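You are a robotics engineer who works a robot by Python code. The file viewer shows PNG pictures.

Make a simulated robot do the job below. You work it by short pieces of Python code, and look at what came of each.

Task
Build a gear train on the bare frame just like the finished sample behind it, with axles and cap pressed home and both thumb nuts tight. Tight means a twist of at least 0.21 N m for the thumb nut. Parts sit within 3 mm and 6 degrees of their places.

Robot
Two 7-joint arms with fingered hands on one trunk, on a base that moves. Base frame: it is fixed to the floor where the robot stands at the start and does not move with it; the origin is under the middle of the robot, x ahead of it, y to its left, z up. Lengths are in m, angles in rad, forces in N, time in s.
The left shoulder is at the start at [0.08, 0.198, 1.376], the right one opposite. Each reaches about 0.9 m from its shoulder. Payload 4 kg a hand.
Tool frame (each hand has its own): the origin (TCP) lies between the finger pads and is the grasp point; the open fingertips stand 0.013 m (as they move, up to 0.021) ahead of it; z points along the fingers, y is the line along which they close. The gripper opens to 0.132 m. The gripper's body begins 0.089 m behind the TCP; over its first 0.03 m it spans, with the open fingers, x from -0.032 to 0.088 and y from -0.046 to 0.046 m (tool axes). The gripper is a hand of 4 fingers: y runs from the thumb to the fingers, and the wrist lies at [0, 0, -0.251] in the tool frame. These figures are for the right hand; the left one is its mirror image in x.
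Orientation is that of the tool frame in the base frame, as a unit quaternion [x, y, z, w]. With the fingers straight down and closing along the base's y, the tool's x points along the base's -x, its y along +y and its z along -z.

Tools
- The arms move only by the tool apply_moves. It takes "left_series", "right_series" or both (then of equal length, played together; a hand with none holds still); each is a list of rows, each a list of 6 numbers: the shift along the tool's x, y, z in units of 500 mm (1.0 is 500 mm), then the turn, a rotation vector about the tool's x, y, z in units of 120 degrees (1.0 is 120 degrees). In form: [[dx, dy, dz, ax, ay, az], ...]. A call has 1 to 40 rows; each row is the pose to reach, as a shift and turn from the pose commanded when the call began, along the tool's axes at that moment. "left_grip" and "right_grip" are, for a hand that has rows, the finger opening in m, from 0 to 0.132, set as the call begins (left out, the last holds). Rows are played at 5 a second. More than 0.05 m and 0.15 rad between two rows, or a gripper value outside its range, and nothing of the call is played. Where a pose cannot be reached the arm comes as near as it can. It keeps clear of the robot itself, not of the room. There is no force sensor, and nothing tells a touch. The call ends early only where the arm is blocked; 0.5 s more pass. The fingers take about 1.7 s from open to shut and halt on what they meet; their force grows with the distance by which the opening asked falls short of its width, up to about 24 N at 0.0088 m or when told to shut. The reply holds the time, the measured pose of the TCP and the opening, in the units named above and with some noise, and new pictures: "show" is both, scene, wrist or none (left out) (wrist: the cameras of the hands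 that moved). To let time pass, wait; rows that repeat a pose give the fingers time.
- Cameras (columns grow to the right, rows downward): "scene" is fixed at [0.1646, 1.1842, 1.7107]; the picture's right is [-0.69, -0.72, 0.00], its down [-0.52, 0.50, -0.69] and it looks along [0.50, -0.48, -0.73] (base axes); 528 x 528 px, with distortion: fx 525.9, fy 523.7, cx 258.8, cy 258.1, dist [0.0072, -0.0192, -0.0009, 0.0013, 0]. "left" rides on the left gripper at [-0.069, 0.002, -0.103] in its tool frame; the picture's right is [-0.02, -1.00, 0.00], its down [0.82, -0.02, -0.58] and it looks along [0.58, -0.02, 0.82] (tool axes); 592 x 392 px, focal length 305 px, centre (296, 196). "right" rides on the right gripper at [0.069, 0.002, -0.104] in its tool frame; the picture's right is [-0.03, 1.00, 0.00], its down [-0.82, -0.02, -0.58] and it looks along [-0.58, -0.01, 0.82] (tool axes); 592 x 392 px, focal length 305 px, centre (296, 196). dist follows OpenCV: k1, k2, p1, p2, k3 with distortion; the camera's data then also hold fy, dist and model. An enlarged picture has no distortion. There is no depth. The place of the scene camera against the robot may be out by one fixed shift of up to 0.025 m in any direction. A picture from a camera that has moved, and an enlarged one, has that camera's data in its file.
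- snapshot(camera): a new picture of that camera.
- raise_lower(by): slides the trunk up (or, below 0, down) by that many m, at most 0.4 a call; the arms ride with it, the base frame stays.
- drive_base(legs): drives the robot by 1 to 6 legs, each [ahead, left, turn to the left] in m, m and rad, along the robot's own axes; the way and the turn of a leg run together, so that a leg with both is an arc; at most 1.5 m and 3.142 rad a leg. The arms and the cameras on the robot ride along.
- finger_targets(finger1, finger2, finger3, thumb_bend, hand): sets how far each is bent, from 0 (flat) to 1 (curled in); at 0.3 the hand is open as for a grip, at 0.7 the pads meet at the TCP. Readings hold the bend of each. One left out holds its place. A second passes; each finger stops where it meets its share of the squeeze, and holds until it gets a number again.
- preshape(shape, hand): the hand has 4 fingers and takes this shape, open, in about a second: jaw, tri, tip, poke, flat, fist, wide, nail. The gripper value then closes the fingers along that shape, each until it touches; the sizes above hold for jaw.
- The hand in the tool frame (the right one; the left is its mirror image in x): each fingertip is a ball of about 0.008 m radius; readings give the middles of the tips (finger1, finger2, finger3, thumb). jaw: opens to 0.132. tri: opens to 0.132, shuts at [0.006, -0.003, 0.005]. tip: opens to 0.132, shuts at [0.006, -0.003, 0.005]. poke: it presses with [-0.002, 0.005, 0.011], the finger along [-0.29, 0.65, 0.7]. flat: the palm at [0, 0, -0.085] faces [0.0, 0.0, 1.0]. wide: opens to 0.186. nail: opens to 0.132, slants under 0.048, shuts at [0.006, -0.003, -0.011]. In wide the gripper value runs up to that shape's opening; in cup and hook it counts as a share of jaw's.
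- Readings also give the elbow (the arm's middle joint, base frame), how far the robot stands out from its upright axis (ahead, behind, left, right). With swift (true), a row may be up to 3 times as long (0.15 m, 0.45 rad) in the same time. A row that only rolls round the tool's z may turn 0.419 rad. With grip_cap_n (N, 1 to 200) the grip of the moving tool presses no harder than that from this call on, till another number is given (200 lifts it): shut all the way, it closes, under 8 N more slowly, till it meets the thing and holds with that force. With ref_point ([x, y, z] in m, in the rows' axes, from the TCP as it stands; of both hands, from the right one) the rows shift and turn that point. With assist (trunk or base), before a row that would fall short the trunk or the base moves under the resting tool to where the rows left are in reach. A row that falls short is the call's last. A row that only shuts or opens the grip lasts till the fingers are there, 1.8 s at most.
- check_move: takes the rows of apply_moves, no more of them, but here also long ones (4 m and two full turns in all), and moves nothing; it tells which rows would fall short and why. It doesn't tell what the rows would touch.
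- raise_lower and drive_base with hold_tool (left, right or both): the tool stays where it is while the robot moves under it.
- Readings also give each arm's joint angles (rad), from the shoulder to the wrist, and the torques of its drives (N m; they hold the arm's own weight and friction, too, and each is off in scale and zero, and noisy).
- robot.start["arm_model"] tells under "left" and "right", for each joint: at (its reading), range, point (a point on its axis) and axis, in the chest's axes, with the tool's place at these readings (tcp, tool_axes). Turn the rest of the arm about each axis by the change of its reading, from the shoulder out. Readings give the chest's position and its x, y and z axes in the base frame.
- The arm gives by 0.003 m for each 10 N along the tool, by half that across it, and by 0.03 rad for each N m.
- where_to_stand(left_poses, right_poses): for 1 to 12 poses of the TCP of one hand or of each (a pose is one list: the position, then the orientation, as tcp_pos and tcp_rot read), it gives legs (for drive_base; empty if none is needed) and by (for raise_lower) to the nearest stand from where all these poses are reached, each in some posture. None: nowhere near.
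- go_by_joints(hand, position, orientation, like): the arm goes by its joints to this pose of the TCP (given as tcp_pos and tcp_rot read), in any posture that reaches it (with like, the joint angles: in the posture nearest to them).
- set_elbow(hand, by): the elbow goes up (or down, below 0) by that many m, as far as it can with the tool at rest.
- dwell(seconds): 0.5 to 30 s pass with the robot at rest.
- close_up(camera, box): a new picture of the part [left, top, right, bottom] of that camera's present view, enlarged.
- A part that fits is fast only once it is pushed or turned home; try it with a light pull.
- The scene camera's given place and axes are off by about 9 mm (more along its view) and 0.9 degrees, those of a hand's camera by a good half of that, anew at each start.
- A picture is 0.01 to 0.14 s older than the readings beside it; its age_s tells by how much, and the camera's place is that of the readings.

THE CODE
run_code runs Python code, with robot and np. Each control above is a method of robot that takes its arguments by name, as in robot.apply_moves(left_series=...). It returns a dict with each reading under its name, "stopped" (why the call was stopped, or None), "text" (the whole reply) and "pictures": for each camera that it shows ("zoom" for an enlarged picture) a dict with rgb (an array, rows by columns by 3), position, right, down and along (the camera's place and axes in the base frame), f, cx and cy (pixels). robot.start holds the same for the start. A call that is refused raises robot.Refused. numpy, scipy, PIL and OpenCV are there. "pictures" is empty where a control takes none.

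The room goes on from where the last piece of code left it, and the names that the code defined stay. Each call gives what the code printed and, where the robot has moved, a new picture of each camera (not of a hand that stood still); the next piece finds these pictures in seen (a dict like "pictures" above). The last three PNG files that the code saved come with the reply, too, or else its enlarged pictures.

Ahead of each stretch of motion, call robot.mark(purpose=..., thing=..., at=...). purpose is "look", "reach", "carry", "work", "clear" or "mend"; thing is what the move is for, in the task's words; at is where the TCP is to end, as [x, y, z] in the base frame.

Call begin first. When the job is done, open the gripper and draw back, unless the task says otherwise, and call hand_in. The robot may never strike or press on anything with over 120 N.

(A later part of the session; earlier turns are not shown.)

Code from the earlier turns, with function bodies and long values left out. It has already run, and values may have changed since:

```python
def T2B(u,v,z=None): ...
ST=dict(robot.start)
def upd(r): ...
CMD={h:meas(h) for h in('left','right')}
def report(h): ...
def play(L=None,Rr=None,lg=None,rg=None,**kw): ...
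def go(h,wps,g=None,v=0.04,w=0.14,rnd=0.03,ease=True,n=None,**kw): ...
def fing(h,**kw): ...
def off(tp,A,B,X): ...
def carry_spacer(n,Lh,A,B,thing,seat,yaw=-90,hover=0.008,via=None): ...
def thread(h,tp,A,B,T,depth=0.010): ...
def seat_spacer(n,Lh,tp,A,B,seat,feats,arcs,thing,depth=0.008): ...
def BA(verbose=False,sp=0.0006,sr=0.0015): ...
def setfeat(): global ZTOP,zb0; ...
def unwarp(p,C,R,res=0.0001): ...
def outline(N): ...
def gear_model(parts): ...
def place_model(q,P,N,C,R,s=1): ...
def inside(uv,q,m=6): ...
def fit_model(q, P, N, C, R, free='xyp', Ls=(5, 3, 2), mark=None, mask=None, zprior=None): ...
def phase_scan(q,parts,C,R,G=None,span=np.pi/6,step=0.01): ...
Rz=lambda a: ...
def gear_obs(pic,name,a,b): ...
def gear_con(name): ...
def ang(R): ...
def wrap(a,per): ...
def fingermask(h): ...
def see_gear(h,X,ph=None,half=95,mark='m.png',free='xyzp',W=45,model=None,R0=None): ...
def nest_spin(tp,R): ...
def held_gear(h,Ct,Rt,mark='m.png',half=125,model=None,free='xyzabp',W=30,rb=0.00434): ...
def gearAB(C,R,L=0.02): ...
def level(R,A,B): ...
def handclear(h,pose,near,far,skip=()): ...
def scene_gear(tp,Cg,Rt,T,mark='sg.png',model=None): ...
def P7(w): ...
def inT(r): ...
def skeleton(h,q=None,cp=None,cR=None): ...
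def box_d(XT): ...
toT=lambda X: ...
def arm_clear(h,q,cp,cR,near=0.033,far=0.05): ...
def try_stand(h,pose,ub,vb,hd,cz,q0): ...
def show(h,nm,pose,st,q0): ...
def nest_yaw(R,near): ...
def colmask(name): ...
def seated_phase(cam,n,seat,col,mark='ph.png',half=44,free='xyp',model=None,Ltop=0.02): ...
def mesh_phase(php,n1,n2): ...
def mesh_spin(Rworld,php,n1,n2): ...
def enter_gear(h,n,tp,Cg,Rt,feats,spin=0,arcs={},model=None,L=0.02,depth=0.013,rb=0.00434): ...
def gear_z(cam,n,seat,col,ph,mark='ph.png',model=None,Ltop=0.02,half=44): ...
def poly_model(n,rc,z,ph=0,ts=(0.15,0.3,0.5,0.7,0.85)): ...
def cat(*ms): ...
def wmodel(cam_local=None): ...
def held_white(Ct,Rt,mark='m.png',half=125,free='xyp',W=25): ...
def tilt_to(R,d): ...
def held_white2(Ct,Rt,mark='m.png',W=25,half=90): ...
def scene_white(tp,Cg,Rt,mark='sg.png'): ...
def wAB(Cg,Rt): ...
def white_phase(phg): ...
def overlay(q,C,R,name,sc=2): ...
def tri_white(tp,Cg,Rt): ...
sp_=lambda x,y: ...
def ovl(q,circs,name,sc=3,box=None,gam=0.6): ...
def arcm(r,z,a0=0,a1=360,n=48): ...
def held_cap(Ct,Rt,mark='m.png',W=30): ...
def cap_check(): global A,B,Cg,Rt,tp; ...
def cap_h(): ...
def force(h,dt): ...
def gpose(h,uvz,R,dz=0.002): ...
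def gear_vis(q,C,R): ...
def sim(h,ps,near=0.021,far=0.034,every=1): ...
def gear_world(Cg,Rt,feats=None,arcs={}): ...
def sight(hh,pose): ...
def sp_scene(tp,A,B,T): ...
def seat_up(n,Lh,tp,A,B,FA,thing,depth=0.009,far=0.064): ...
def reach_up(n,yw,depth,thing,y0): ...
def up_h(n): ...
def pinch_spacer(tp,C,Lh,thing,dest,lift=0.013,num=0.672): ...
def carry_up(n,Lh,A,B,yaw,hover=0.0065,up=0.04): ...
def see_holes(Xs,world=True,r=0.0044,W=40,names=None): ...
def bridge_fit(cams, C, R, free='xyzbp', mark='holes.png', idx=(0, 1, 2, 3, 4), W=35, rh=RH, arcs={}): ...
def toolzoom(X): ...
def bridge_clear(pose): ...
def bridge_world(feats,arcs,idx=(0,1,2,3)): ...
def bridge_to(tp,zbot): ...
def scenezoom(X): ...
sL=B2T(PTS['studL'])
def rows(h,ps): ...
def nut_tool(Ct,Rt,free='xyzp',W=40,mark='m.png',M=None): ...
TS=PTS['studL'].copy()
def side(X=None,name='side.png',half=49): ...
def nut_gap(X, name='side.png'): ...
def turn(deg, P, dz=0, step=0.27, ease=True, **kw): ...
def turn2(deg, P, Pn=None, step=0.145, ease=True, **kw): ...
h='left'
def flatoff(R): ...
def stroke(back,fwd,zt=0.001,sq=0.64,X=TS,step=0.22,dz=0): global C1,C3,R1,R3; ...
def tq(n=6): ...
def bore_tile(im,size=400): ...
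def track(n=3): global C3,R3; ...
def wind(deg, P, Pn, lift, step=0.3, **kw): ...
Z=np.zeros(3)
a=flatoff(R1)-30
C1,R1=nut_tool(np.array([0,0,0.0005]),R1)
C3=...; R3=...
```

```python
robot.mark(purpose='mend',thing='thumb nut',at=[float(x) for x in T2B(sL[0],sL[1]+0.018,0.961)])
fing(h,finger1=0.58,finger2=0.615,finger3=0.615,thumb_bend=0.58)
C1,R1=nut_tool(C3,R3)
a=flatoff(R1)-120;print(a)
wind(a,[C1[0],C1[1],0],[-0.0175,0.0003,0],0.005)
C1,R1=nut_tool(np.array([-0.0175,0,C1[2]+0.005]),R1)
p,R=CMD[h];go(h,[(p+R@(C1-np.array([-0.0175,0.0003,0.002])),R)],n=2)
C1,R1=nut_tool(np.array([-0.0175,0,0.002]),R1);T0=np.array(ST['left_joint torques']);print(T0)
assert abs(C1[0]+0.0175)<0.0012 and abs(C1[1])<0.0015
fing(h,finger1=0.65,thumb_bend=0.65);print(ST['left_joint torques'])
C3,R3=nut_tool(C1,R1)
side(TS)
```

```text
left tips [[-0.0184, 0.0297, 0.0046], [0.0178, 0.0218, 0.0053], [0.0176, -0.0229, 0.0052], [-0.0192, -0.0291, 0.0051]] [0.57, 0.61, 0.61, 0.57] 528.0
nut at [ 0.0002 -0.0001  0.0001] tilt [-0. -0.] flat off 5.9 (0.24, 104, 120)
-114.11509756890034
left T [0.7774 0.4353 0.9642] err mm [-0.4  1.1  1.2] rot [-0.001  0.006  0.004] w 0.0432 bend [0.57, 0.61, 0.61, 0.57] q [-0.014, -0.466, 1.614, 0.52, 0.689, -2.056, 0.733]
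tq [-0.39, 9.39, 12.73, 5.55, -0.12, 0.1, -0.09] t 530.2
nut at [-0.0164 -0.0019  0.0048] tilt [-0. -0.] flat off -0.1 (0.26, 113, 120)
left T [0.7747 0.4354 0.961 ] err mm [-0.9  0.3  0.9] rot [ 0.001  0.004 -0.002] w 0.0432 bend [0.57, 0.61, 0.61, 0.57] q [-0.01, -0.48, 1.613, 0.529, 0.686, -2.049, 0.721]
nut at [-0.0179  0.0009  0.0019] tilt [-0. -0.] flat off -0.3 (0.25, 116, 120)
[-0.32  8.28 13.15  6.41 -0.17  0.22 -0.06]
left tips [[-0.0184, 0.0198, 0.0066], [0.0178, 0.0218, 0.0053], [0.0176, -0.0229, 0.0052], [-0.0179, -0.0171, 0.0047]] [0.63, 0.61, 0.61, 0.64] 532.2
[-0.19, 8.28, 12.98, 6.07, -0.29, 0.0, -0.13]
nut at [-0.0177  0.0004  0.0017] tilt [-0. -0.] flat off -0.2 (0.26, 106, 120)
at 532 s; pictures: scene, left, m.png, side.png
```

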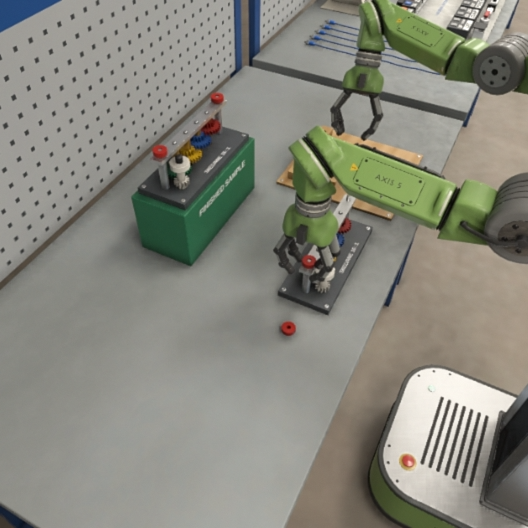

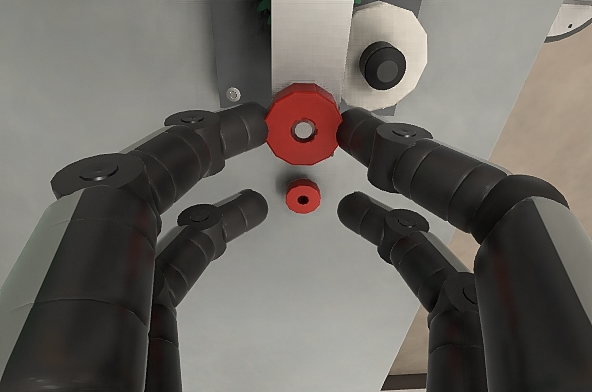

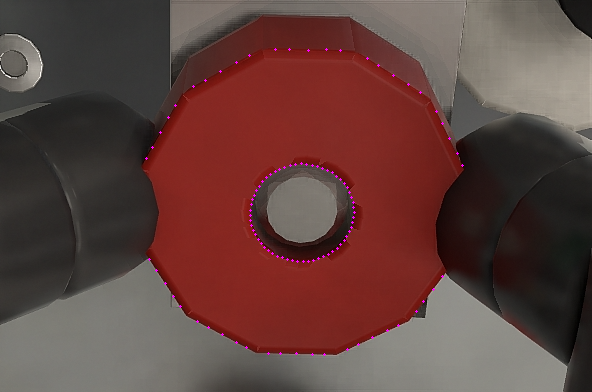

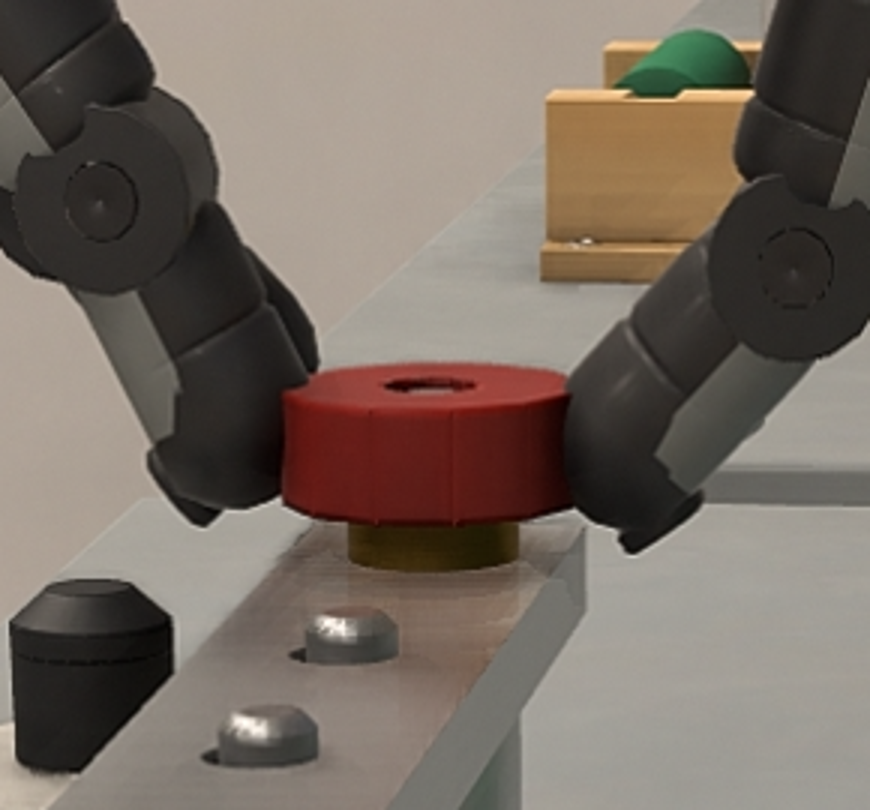

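```python
robot.mark(purpose='work',thing='thumb nut',at=[float(x) for x in CMD[h][0]])
fing(h,finger1=0.72,thumb_bend=0.72);print(ST['left_joint torques']);report(h)
C3,R3=nut_tool(C3,R3)
side(TS)
```

```text
left tips [[-0.0178, 0.0207, 0.0078], [0.0178, 0.0218, 0.0053], [0.0176, -0.0229, 0.0052], [-0.0193, -0.0157, 0.0074]] [0.61, 0.61, 0.61, 0.68] 533.1
[-0.34, 9.06, 12.96, 5.9, -0.13, 0.81, 0.0]
left T [0.7741 0.4359 0.9622] err mm [-1.5  0.7  2.1] rot [-0.001  0.006 -0.002] w 0.0219 bend [0.61, 0.61, 0.61, 0.68] q [-0.009, -0.478, 1.614, 0.529, 0.689, -2.053, 0.721]
nut at [-0.0181  0.0019  0.0031] tilt [-0. -0.] flat off -0.4 (0.25, 108, 120)
at 533 s; pictures: scene, m.png, side.png
```

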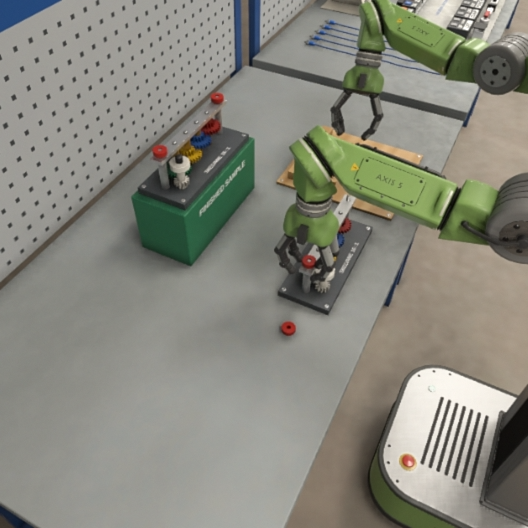

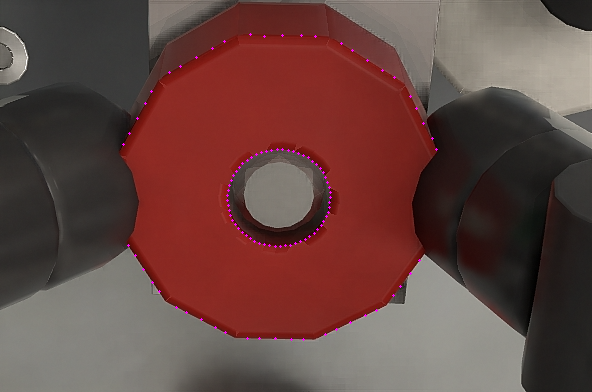

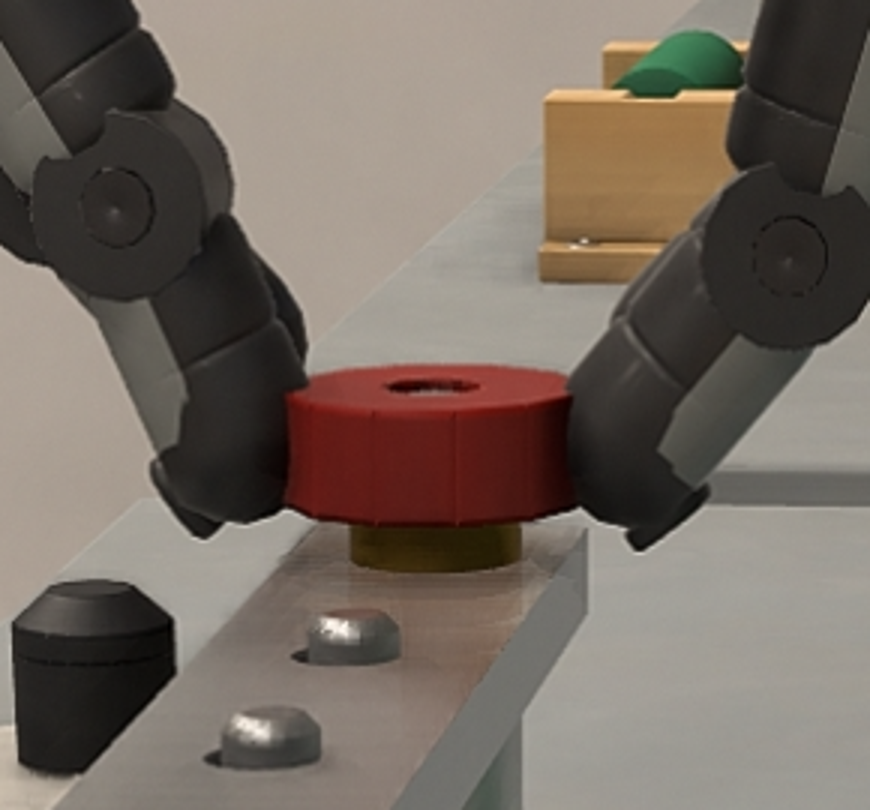

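```python
robot.mark(purpose='look',thing='thumb nut',at=[float(x) for x in CMD[h][0]])
def wrench(dt):
    F,res=force(h,np.array(dt));Ft=CMD[h][1].T@(T2B(*F)-T2B(0,0,0));return Ft.round(1),res
T1=np.array(ST['left_joint torques'])
p,R=CMD[h];pc=(p.copy(),R.copy())
play(L=[(p+R@np.array([0.003,0,0]),R)])
print(ST['time'],ST['left_joint torques'],wrench(np.array(ST['left_joint torques'])-T0),ST['left_fingertips'][::3])
C4,R4=nut_tool(C3,R3)
upd(robot.dwell(seconds=1.0))
print(ST['time'],ST['left_joint torques'],wrench(np.array(ST['left_joint torques'])-T0),ST['left_fingertips'][::3])
C4,R4=nut_tool(C3,R3)
```

```text
left T [0.7751 0.4368 0.9612] err mm [-0.4 -1.3  1.1] rot [-0.004  0.005 -0.005] w 0.0216 bend [0.62, 0.61, 0.61, 0.68] q [-0.003, -0.475, 1.611, 0.525, 0.691, -2.053, 0.714]
533.7 [1.27, 8.93, 12.36, 6.5, -1.04, 0.55, -0.02] (array([3.5, 5.7, 4.9]), array([-0.05, -0.08,  0.15, -0.12, -0.15,  0.12,  0.06])) [[-0.0178, 0.0214, 0.0066], [-0.0193, -0.0157, 0.0074]]
nut at [-0.0187  0.0016  0.0031] tilt [-0. -0.] flat off -0.5 (0.27, 105, 120)
534.7 [1.08, 9.24, 12.53, 6.11, -1.26, 0.39, 0.01] (array([3.5, 5.5, 4.6]), array([ 0.14, -0.34,  0.07,  0.32,  0.07,  0.25,  0.03])) [[-0.0178, 0.0214, 0.0066], [-0.0193, -0.0157, 0.0074]]
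nut at [-0.0189  0.0017  0.003 ] tilt [-0. -0.] flat off -0.5 (0.26, 106, 120)
at 535 s; pictures: scene, m.png
```

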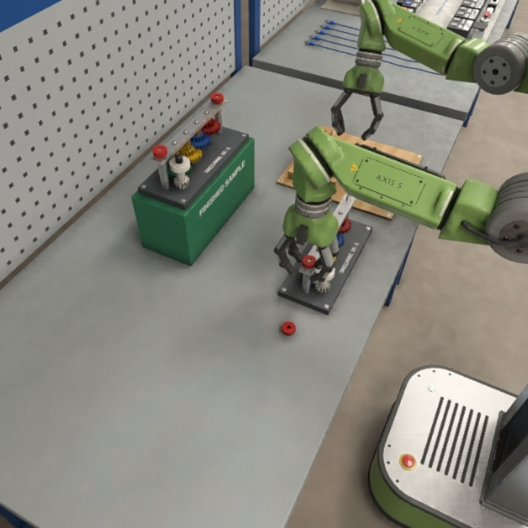

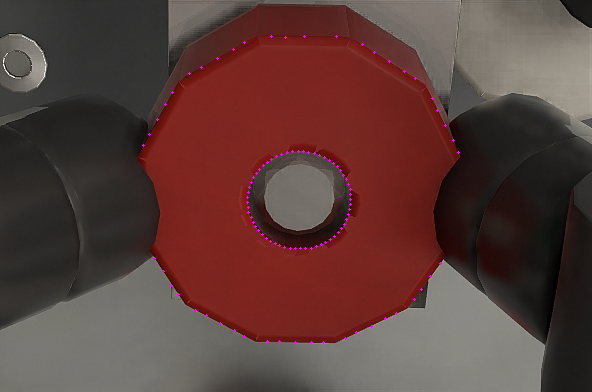

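```python
p,R=pc
play(L=[(p+R@np.array([0.007,0,0]),R),(p+R@np.array([0.011,0,0]),R)])
print(ST['time'],ST['left_joint torques'],wrench(np.array(ST['left_joint torques'])-T0),ST['left_fingertips'][::3])
C4,R4=nut_tool(C4,R4)
play(L=[(p+R@np.array([0.005,0,0]),R),(p+R@np.array([0.001,-0.001,0]),R)])
print(ST['time'],ST['left_joint torques'],wrench(np.array(ST['left_joint torques'])-T0),ST['left_fingertips'][::3])
C5,R5=nut_tool(C4,R4)
```

```text
left T [0.7741 0.4414 0.9618] err mm [-1.2 -4.8  1.7] rot [-0.005  0.006 -0.005] w 0.0214 bend [0.62, 0.61, 0.61, 0.68] q [0.016, -0.476, 1.611, 0.529, 0.695, -2.053, 0.695]
535.6 [2.14, 9.41, 12.95, 6.85, -2.01, -0.12, 0.03] (array([6.4, 4.8, 2.9]), array([ 0.18, -0.19,  0.22, -0.11,  0.14,  0.25, -0.01])) [[-0.018, 0.0202, 0.0064], [-0.0199, -0.0162, 0.0078]]
nut at [-0.0216  0.001   0.0057] tilt [-0. -0.] flat off -8.7 (1.17, 42, 120)
left T [0.7738 0.4472 0.9605] err mm [-0.8 11.1  0.4] rot [0.007 0.01  0.005] w 0.0136 bend [0.63, 0.61, 0.61, 0.7] q [0.0, -0.483, 1.616, 0.531, 0.677, -2.053, 0.717]
536.4 [-7.37, 8.79, 13.25, 5.98, 4.83, 2.86, -0.13] (array([-18.3,   0.6,   0.6]), array([-0.18, -0.29, -0.08,  0.51, -0.34,  0.12,  0.08])) [[-0.0168, 0.0178, 0.0067], [-0.0184, -0.0111, 0.0082]]
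nut at [-0.0188 -0.0018  0.0052] tilt [-0. -0.] flat off -13.5 (0.93, 28, 120)
at 536 s; pictures: scene, right, left, m.png
```

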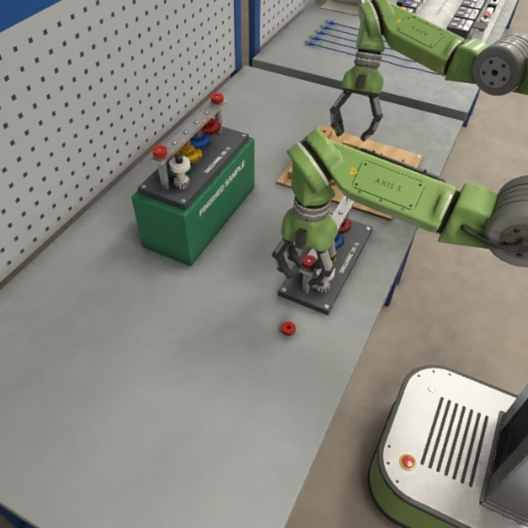

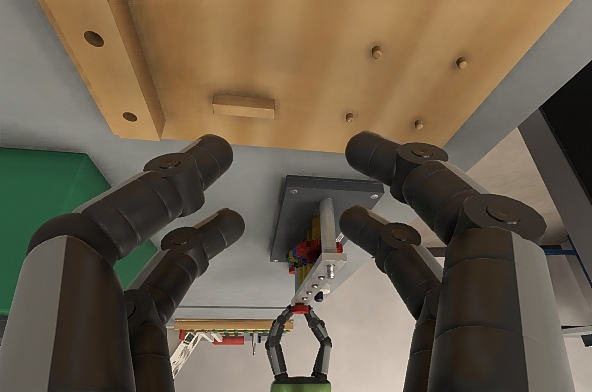

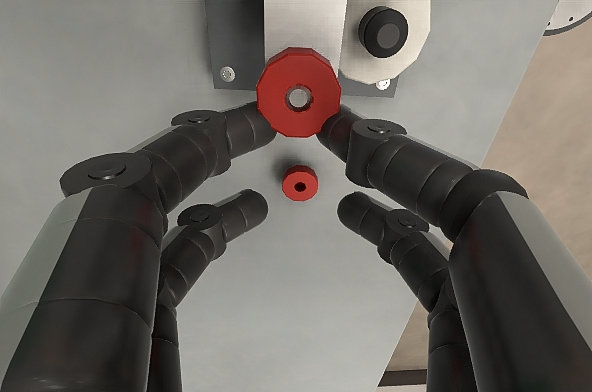

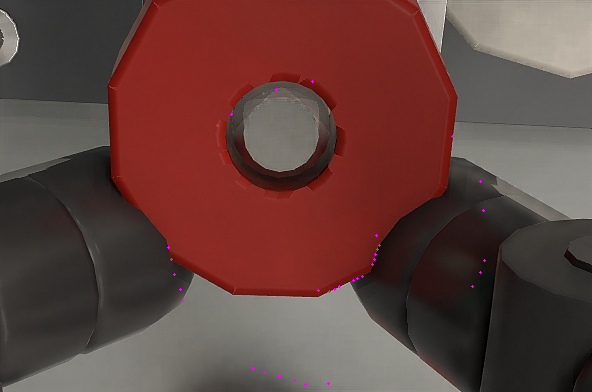

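```python
robot.mark(purpose='mend',thing='thumb nut',at=[float(x) for x in CMD[h][0]])
fing(h,finger1=0.565,thumb_bend=0.565);report(h)
print(ST['left_joint torques'],wrench(np.array(ST['left_joint torques'])-T0))
C1,R1=nut_tool(np.array([-0.019,0.001,0.002]),R3)
side(TS)
```

```text
left tips [[-0.0179, 0.0311, 0.0063], [0.0178, 0.0218, 0.0053], [0.0176, -0.0229, 0.0052], [-0.0183, -0.0324, 0.005]] [0.56, 0.61, 0.61, 0.56] 537.7
left T [0.7756 0.4352 0.9606] err mm [ 1.  -0.9  0.5] rot [0.001 0.004 0.001] w 0.0477 bend [0.56, 0.61, 0.61, 0.56] q [-0.009, -0.483, 1.616, 0.529, 0.686, -2.047, 0.719]
[-0.49, 8.63, 13.02, 5.67, -0.16, 0.12, -0.05] (array([-0.2,  0.5,  0.8]), array([ 0.1 , -0.42, -0.07,  0.64,  0.03,  0.22, -0.  ]))
nut at [-0.0183  0.0012  0.0018] tilt [-0. -0.] flat off -0.4 (0.24, 118, 120)
at 538 s; pictures: scene, right, left, m.png, side.png
```

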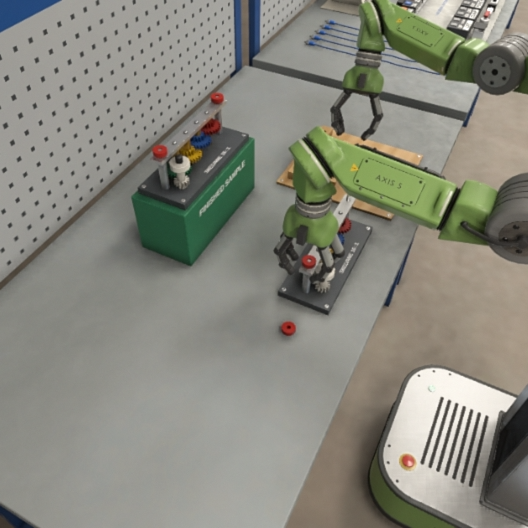

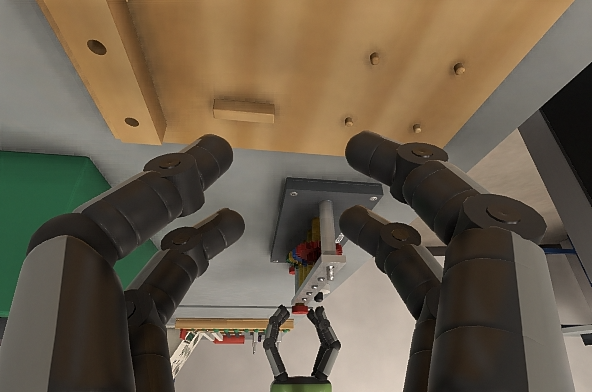

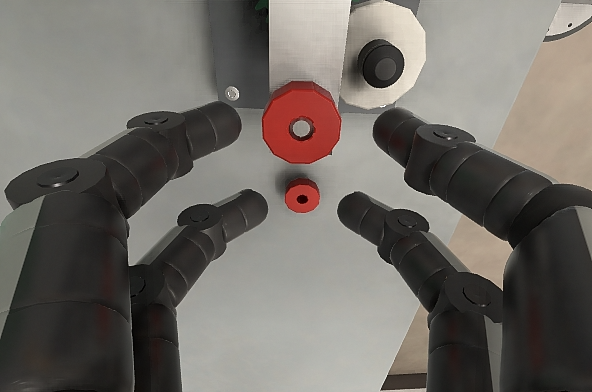

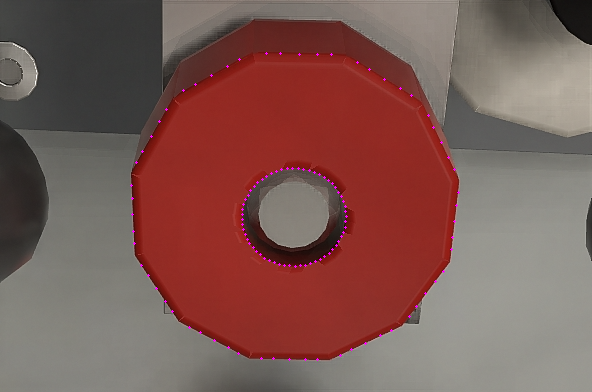

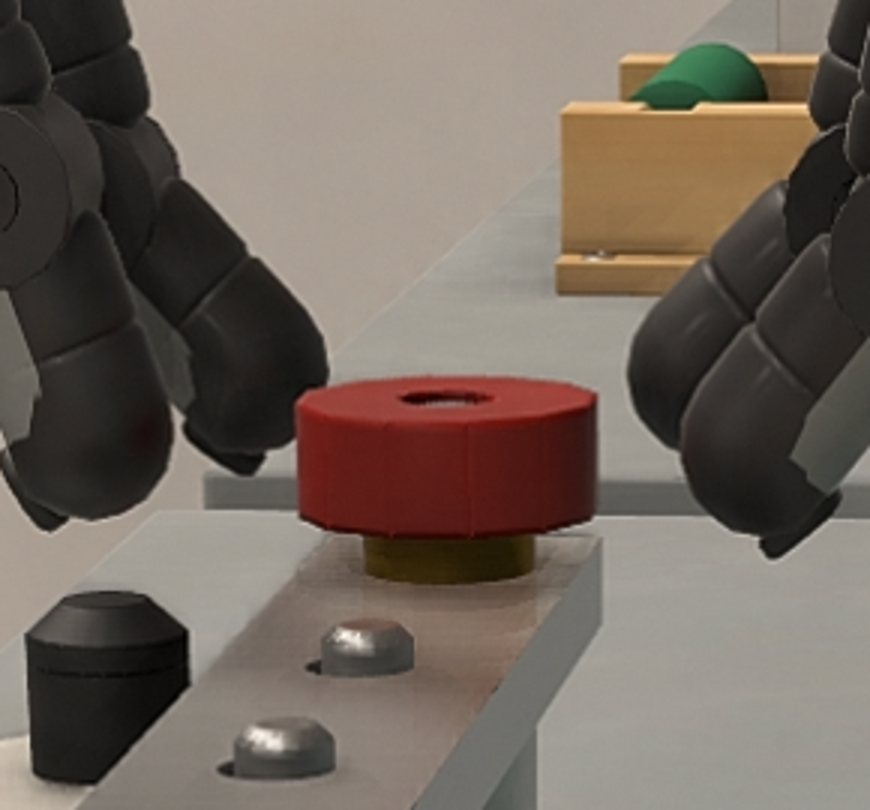

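```python
robot.mark(purpose='work',thing='thumb nut',at=[float(x) for x in CMD[h][0]])
T0=(T0+np.array(ST['left_joint torques']))/2
def state(tag=''):
    global C3,R3
    print(tag,ST['time'],ST['left_joint torques'],wrench(np.array(ST['left_joint torques'])-T0)[0],ST['left_fingertips'][::3],ST['left_bend'])
fing(h,thumb_bend=0.74);report(h);state()
f=np.array(ST['left_fingertips'])
C3,R3=nut_tool(np.array([-0.018,f[3,1]+0.0185,0.002]),R1)
side(TS)
```

```text
left tips [[-0.0179, 0.0311, 0.0063], [0.0178, 0.0218, 0.0053], [0.0176, -0.0229, 0.0052], [-0.0188, -0.0079, 0.0052]] [0.56, 0.61, 0.61, 0.7] 538.9
left T [0.7673 0.4365 0.9597] err mm [-7.2  0.4 -0.4] rot [-0.001  0.013 -0.009] w 0.0243 bend [0.56, 0.61, 0.61, 0.7] q [-0.009, -0.487, 1.616, 0.527, 0.689, -2.056, 0.714]
 538.9 [0.51, 15.21, 17.62, 9.79, -0.46, 2.97, 0.2] [ 0.8 15.9  1. ] [[-0.0179, 0.0311, 0.0063], [-0.0188, -0.0079, 0.0052]] [0.56, 0.61, 0.61, 0.7]
nut at [-0.0187  0.0093  0.0005] tilt [-0. -0.] flat off -1.0 (0.25, 110, 120)
at 539 s; pictures: scene, left, m.png, side.png
```

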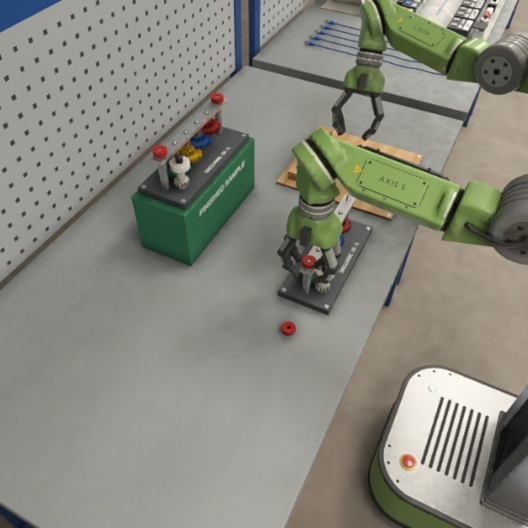

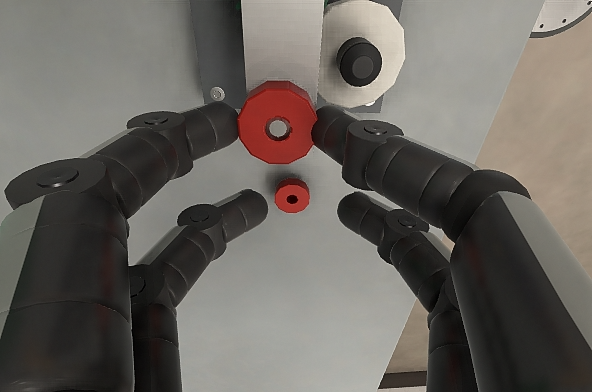

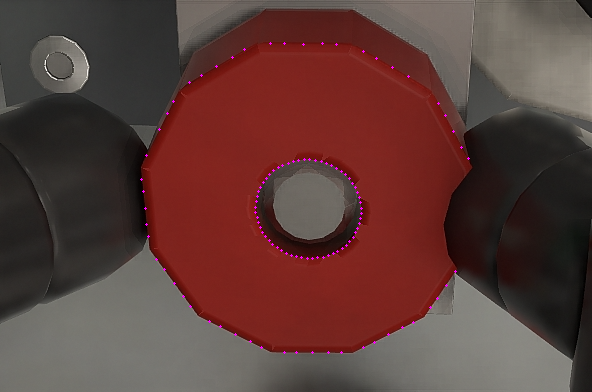

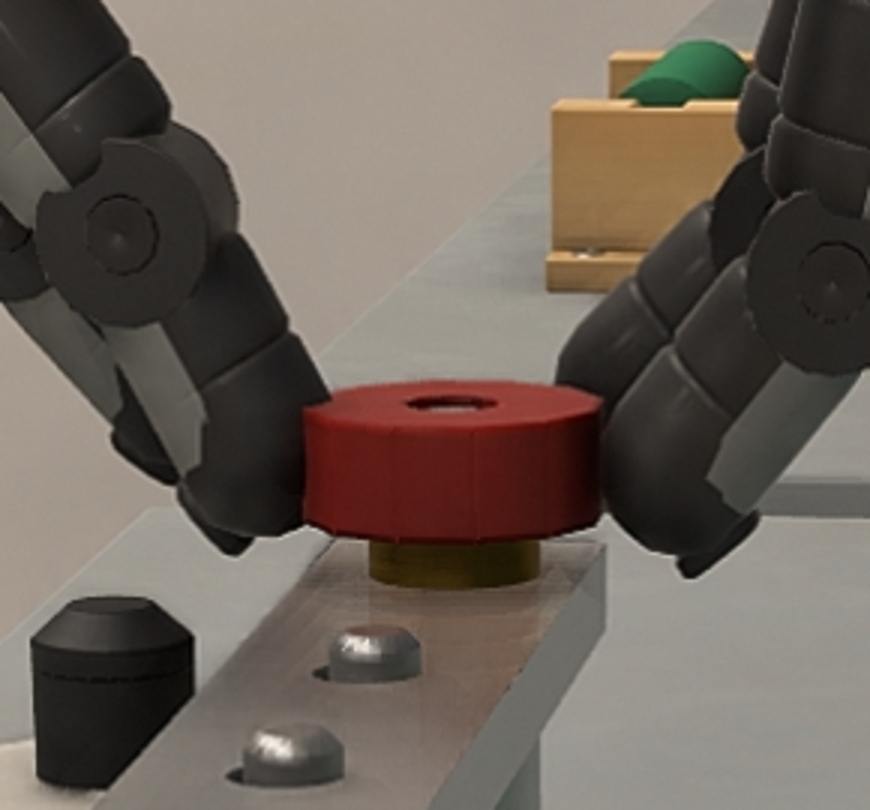

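```python
PA=np.array([C1[0],C1[1],0])   # the stud in the commanded tool frame
fing(h,finger1=0.66);report(h);state()
C3,R3=nut_tool(C3+[0,-0.003,0],R3);BT=[];track()
turn2(20,PA,PA+[0,0,0.0015],step=0.12,ease=False);state();track()
```

```text
left tips [[-0.0182, 0.0287, 0.0082], [0.0178, 0.0218, 0.0053], [0.0176, -0.0229, 0.0052], [-0.0184, -0.0088, 0.0051]] [0.57, 0.61, 0.61, 0.7] 539.8
left T [0.7675 0.4367 0.96  ] err mm [-7.1  0.6 -0.1] rot [-0.001  0.013 -0.011] w 0.0218 bend [0.57, 0.61, 0.61, 0.7] q [-0.009, -0.489, 1.618, 0.529, 0.689, -2.056, 0.712]
 539.8 [0.16, 14.01, 16.7, 9.25, -0.54, 2.86, 0.21] [ 0.4 14.5  2. ] [[-0.0182, 0.0287, 0.0082], [-0.0184, -0.0088, 0.0051]] [0.57, 0.61, 0.61, 0.7]
nut at [-0.0187  0.0083  0.0013] tilt [-0. -0.] flat off -0.9 (0.24, 110, 120)
nut at [-0.0186  0.0083  0.0013] tilt [-0. -0.] flat off -0.9 (0.25, 110, 120)
left T [0.7735 0.436  0.9602] err mm [-7.4  0.4 -1.4] rot [-0.001  0.01  -0.011] w 0.0224 bend [0.57, 0.61, 0.61, 0.7] q [-0.01, -0.45, 1.566, 0.56, 0.702, -2.077, 0.377]
tq [0.19, 16.38, 17.58, 9.99, -0.32, 2.86, 0.13] tips [-0.0176, 0.0293, 0.0093] [-0.0196, -0.0088, 0.0059] t 540.8
 540.8 [0.19, 16.38, 17.58, 9.99, -0.32, 2.86, 0.13] [ 6.4 16.7  1.5] [[-0.0176, 0.0293, 0.0093], [-0.0196, -0.0088, 0.0059]] [0.57, 0.61, 0.61, 0.7]
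nut at [-0.0156  0.0082  0.0015] tilt [-0. -0.] flat off 11.7 (0.25, 103, 120)
at 541 s; pictures: scene, left, m.png, b.png
```

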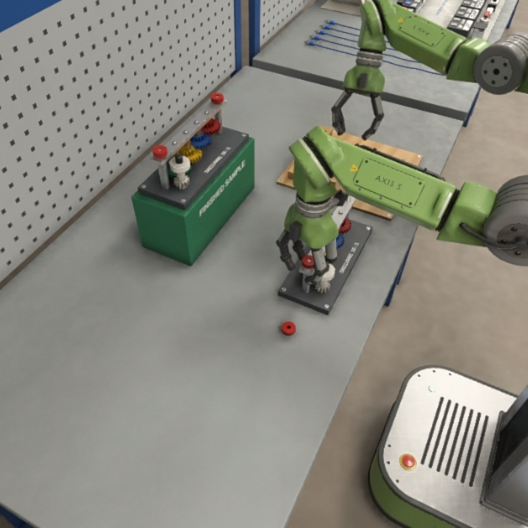

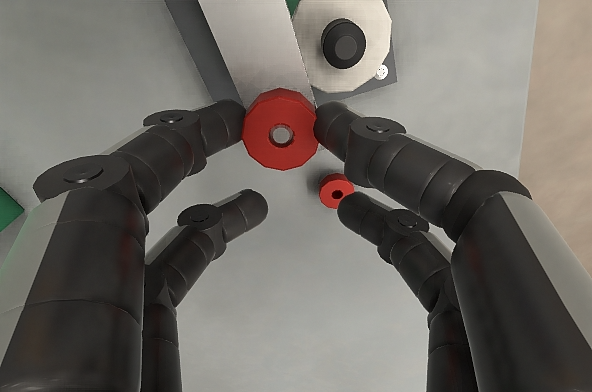

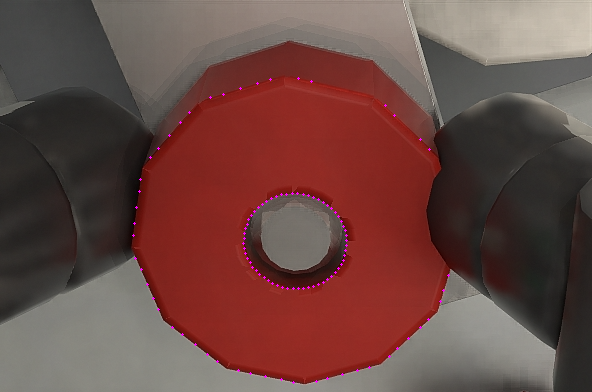

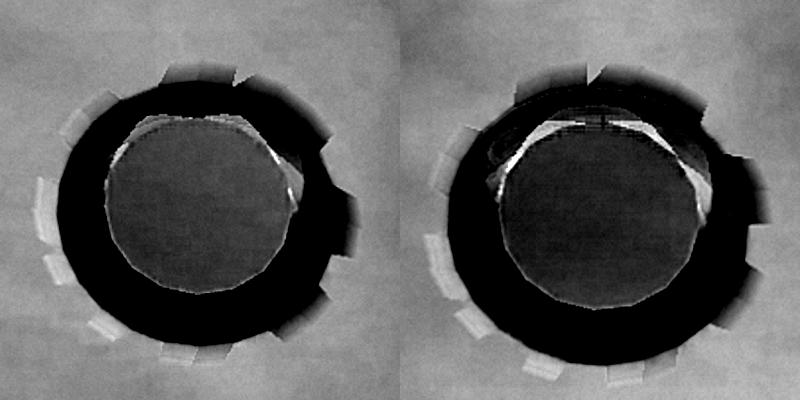

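```python
robot.mark(purpose='mend',thing='thumb nut',at=[float(x) for x in CMD[h][0]])
fing(h,finger1=0.59,finger2=0.59,finger3=0.59,thumb_bend=0.59);report(h)
C1,R1=nut_tool(np.array([-0.018,0.001,0.003]),R3)
a=flatoff(R1)-30 if flatoff(R1)>0 else flatoff(R1)
turn2(a,C1,[-0.018,0.0003,0.0012],step=0.15,ease=False)
C1,R1=nut_tool(np.array([-0.018,0.0003,0.0012]),R1)
T0=np.array(ST['left_joint torques'])
assert abs(C1[0]+0.018)<0.0015 and abs(C1[1])<0.002
robot.mark(purpose='work',thing='thumb nut',at=[float(x) for x in CMD[h][0]])
play(L=[CMD[h]],lg=0.0,grip_cap_n=200);state();print(ST['left_fingertips'])
C3,R3=nut_tool(C1,R1);side(TS)
```

```text
left tips [[-0.0185, 0.0264, 0.0052], [0.0179, 0.0261, 0.0057], [0.0177, -0.0264, 0.0048], [-0.0198, -0.0266, 0.0052]] [0.59, 0.59, 0.59, 0.58] 542.1
left T [0.7822 0.4359 0.9603] err mm [ 1.3  0.3 -1.3] rot [ 0.004  0.001 -0.001] w 0.0385 bend [0.59, 0.59, 0.59, 0.58] q [-0.009, -0.445, 1.564, 0.564, 0.698, -2.07, 0.382]
nut at [-0.0183  0.0009  0.0031] tilt [-0. -0.] flat off 11.7 (0.25, 118, 120)
left T [0.7758 0.4382 0.9597] err mm [ 0.1  2.3 -0. ] rot [-0.     0.003  0.001] w 0.0373 bend [0.59, 0.59, 0.59, 0.59] q [-0.007, -0.476, 1.613, 0.522, 0.682, -2.04, 0.686]
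tq [-0.8, 8.29, 13.43, 5.91, -0.1, 0.04, -0.03] tips [-0.0185, 0.0264, 0.0052] [-0.0177, -0.0258, 0.0046] t 543.1
nut at [-0.0188  0.0003  0.001 ] tilt [-0. -0.] flat off 0.0 (0.25, 117, 120)
left T [0.7767 0.4376 0.9607] err mm [1.  1.7 1. ] rot [-0.     0.003  0.   ] w 0.0227 bend [0.62, 0.63, 0.64, 0.63] q [-0.007, -0.478, 1.616, 0.524, 0.682, -2.042, 0.686]
 543.8 [-0.27, 8.55, 12.88, 5.92, -0.07, 0.09, -0.09] [0.9 2.1 2.1] [[-0.018, 0.02, 0.0051], [-0.0181, -0.0183, 0.0046]] [0.62, 0.63, 0.64, 0.63]
[[-0.018, 0.02, 0.0051], [0.0185, 0.0202, 0.0048], [0.0192, -0.0179, 0.005], [-0.0181, -0.0183, 0.0046]]
nut at [-0.0188  0.0004  0.0016] tilt [-0. -0.] flat off 0.0 (0.25, 110, 120)
at 544 s; pictures: scene, left, m.png, side.png
```

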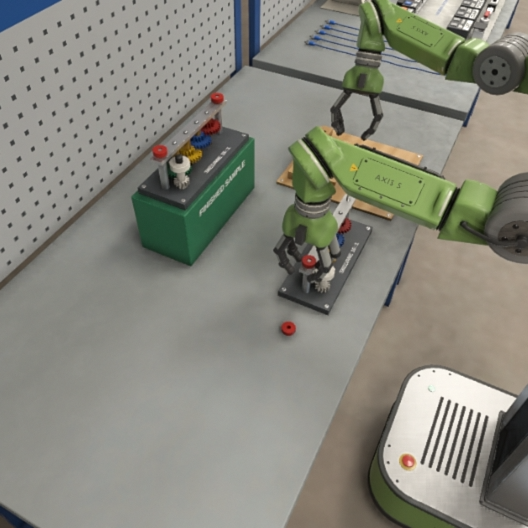

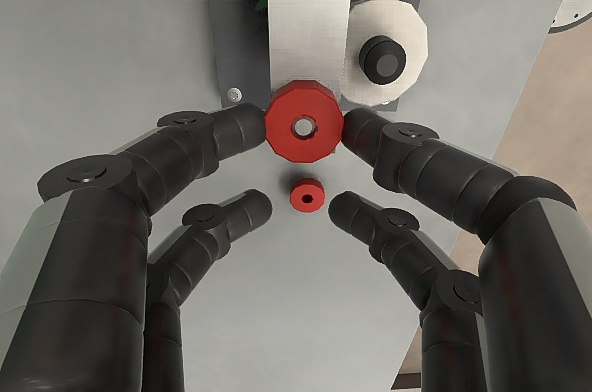

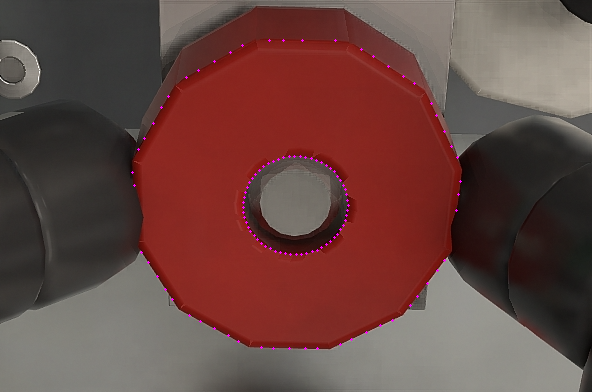

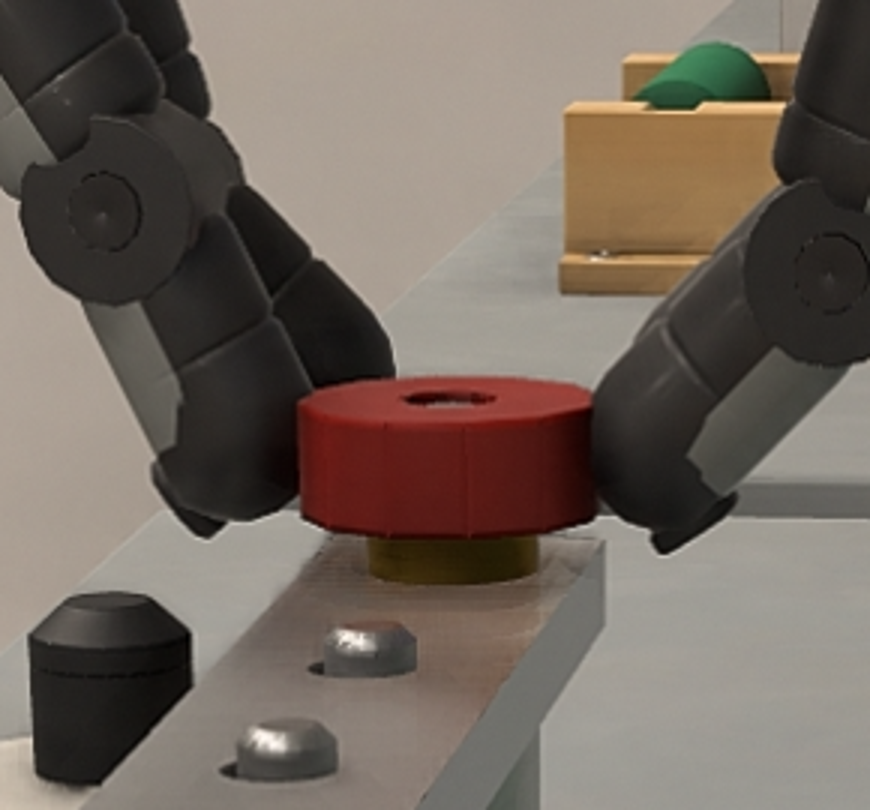

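```python
upd(robot.dwell(seconds=1.0));state();print(ST['left_fingertips'])
C3,R3=nut_tool(C3,R3);side(TS)
```

```text
544.8 [-0.36, 8.82, 12.96, 5.83, -0.08, 0.14, -0.07] [0.8 2.6 2.3] [[-0.0174, 0.0221, 0.0056], [-0.0183, -0.0205, 0.0051]] [0.62, 0.7, 0.71, 0.63]
[[-0.0174, 0.0221, 0.0056], [0.0186, 0.0085, 0.0064], [0.0173, -0.0061, 0.0056], [-0.0183, -0.0205, 0.0051]]
nut at [-0.0188  0.0005  0.0016] tilt [-0. -0.] flat off -0.0 (0.24, 115, 120)
at 545 s; pictures: scene, left, m.png, side.png
```

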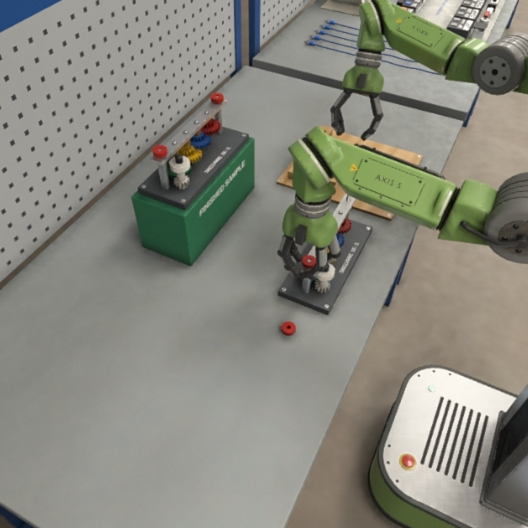

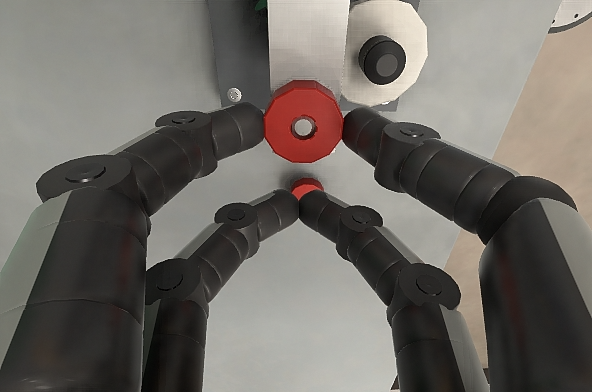

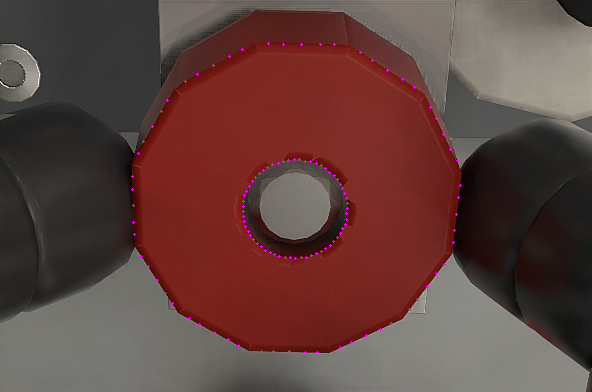

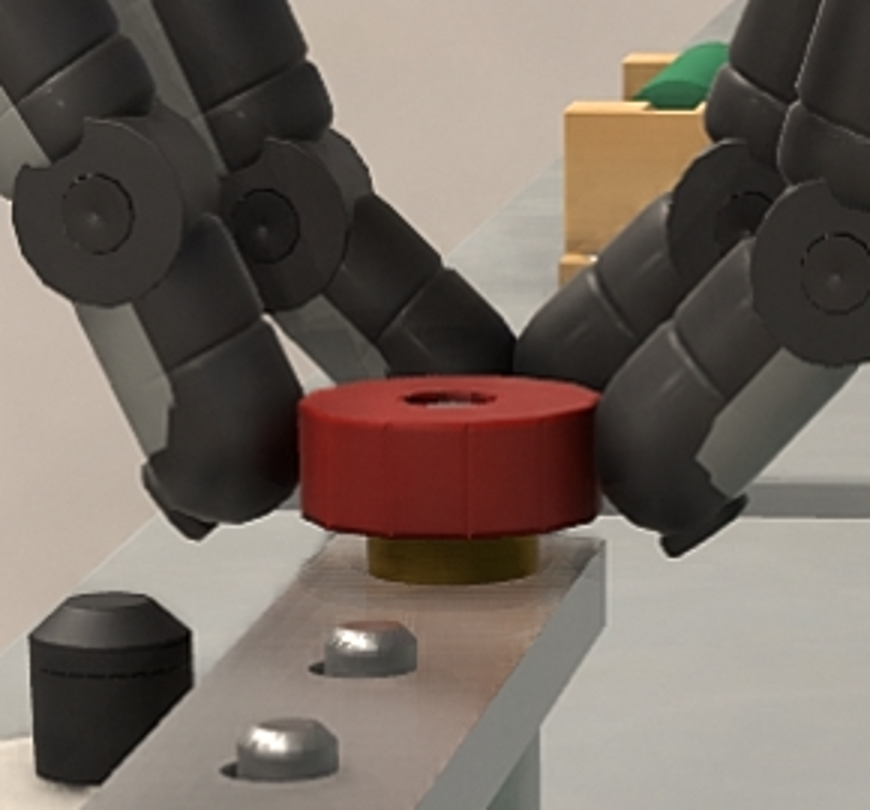

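```python
upd(robot.dwell(seconds=1.5));state();print(ST['left_fingertips'])
C3,R3=nut_tool(C3,R3);side(TS)
```

```text
546.3 [-0.7, 9.5, 13.8, 6.57, -0.08, 0.15, -0.14] [0.2 2.3 0.2] [[-0.0182, 0.019, 0.0049], [-0.0185, -0.0177, 0.0041]] [0.64, 0.71, 0.72, 0.64]
[[-0.0182, 0.019, 0.0049], [0.0178, 0.0061, 0.0041], [0.0179, -0.0031, 0.0049], [-0.0185, -0.0177, 0.0041]]
nut at [-0.0189  0.0005  0.0009] tilt [-0. -0.] flat off -0.1 (0.25, 103, 120)
at 546 s; pictures: scene, m.png, side.png
```

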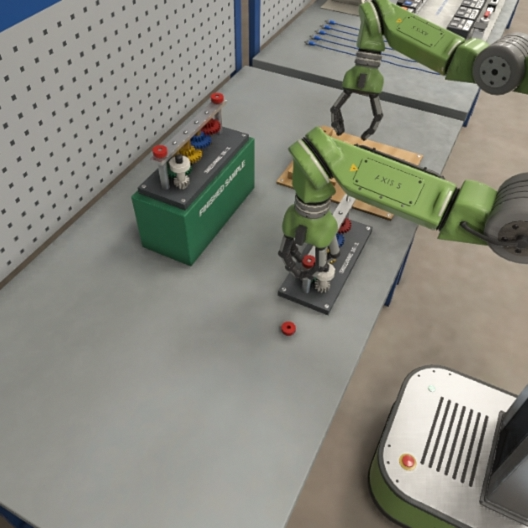

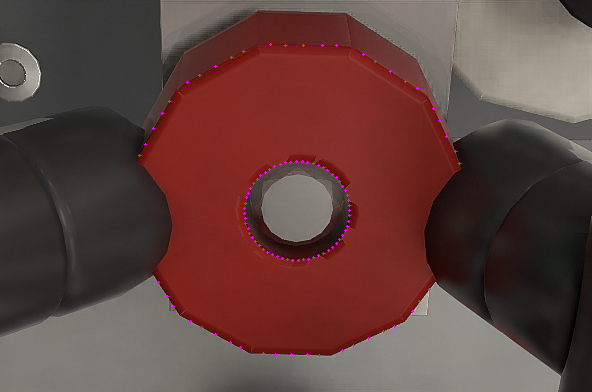

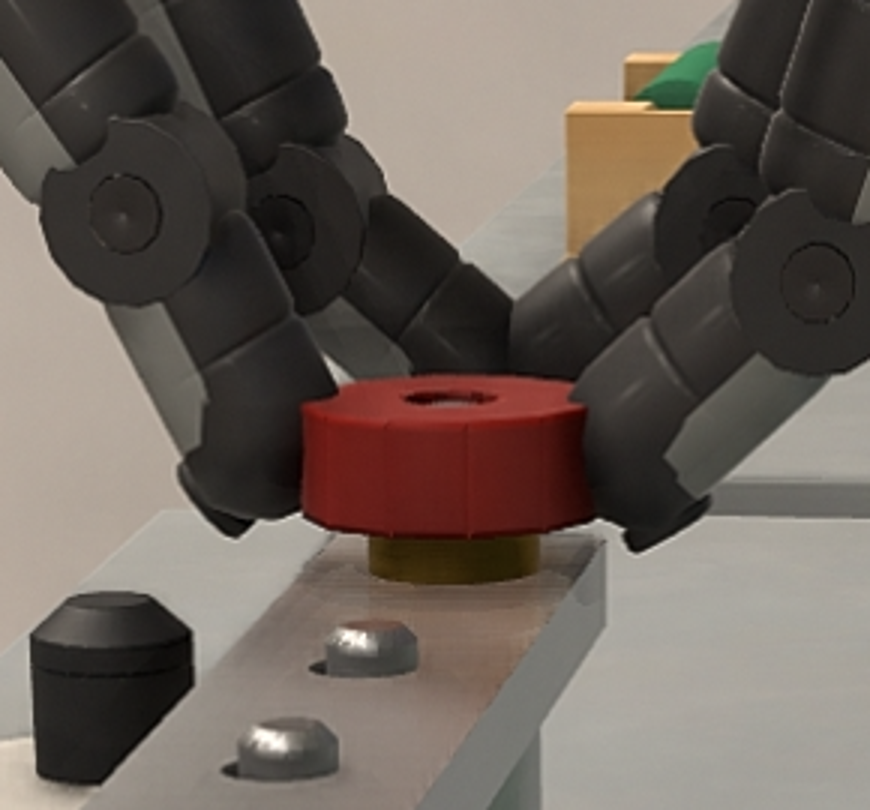

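```python
PA=np.array([-0.0186,0.0004,0]);BT=[];track()
turn2(13,PA,step=0.12,ease=False);state();track()
turn2(17,PA,step=0.12,ease=False);state();track()
```

```text
nut at [-0.0189  0.0005  0.001 ] tilt [-0. -0.] flat off -0.2 (0.25, 101, 120)
left T [0.7803 0.4372 0.9591] err mm [ 0.4  1.6 -0.6] rot [ 0.001 -0.001  0.01 ] w 0.0132 bend [0.64, 0.71, 0.72, 0.64] q [-0.005, -0.454, 1.581, 0.545, 0.691, -2.054, 0.471]
tq [-1.16, 8.41, 13.37, 5.96, 0.17, 0.09, -0.28] tips [-0.0182, 0.019, 0.0049] [-0.0191, -0.017, 0.0036] t 547.1
 547.1 [-1.16, 8.41, 13.37, 5.96, 0.17, 0.09, -0.28] [-0.9  0.2 -0.1] [[-0.0182, 0.019, 0.0049], [-0.0191, -0.017, 0.0036]] [0.64, 0.71, 0.72, 0.64]
nut at [-0.0192  0.0006  0.0008] tilt [-0. -0.] flat off -5.0 (0.26, 106, 120)
left T [0.786  0.4346 0.9584] err mm [ 1.   0.9 -1.3] rot [0.004 0.001 0.007] w 0.0132 bend [0.64, 0.71, 0.72, 0.64] q [-0.016, -0.412, 1.532, 0.564, 0.698, -2.077, 0.197]
tq [-1.58, 8.66, 13.34, 6.27, 0.52, 0.05, -0.29] tips [-0.0182, 0.019, 0.0049] [-0.0191, -0.017, 0.0036] t 548.2
 548.2 [-1.58, 8.66, 13.34, 6.27, 0.52, 0.05, -0.29] [-1.7  0.9 -0.5] [[-0.0182, 0.019, 0.0049], [-0.0191, -0.017, 0.0036]] [0.64, 0.71, 0.72, 0.64]
nut at [-0.019   0.0006  0.0009] tilt [-0. -0.] flat off -6.8 (0.22, 104, 120)
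at 548 s; pictures: scene, left, m.png, b.png
```

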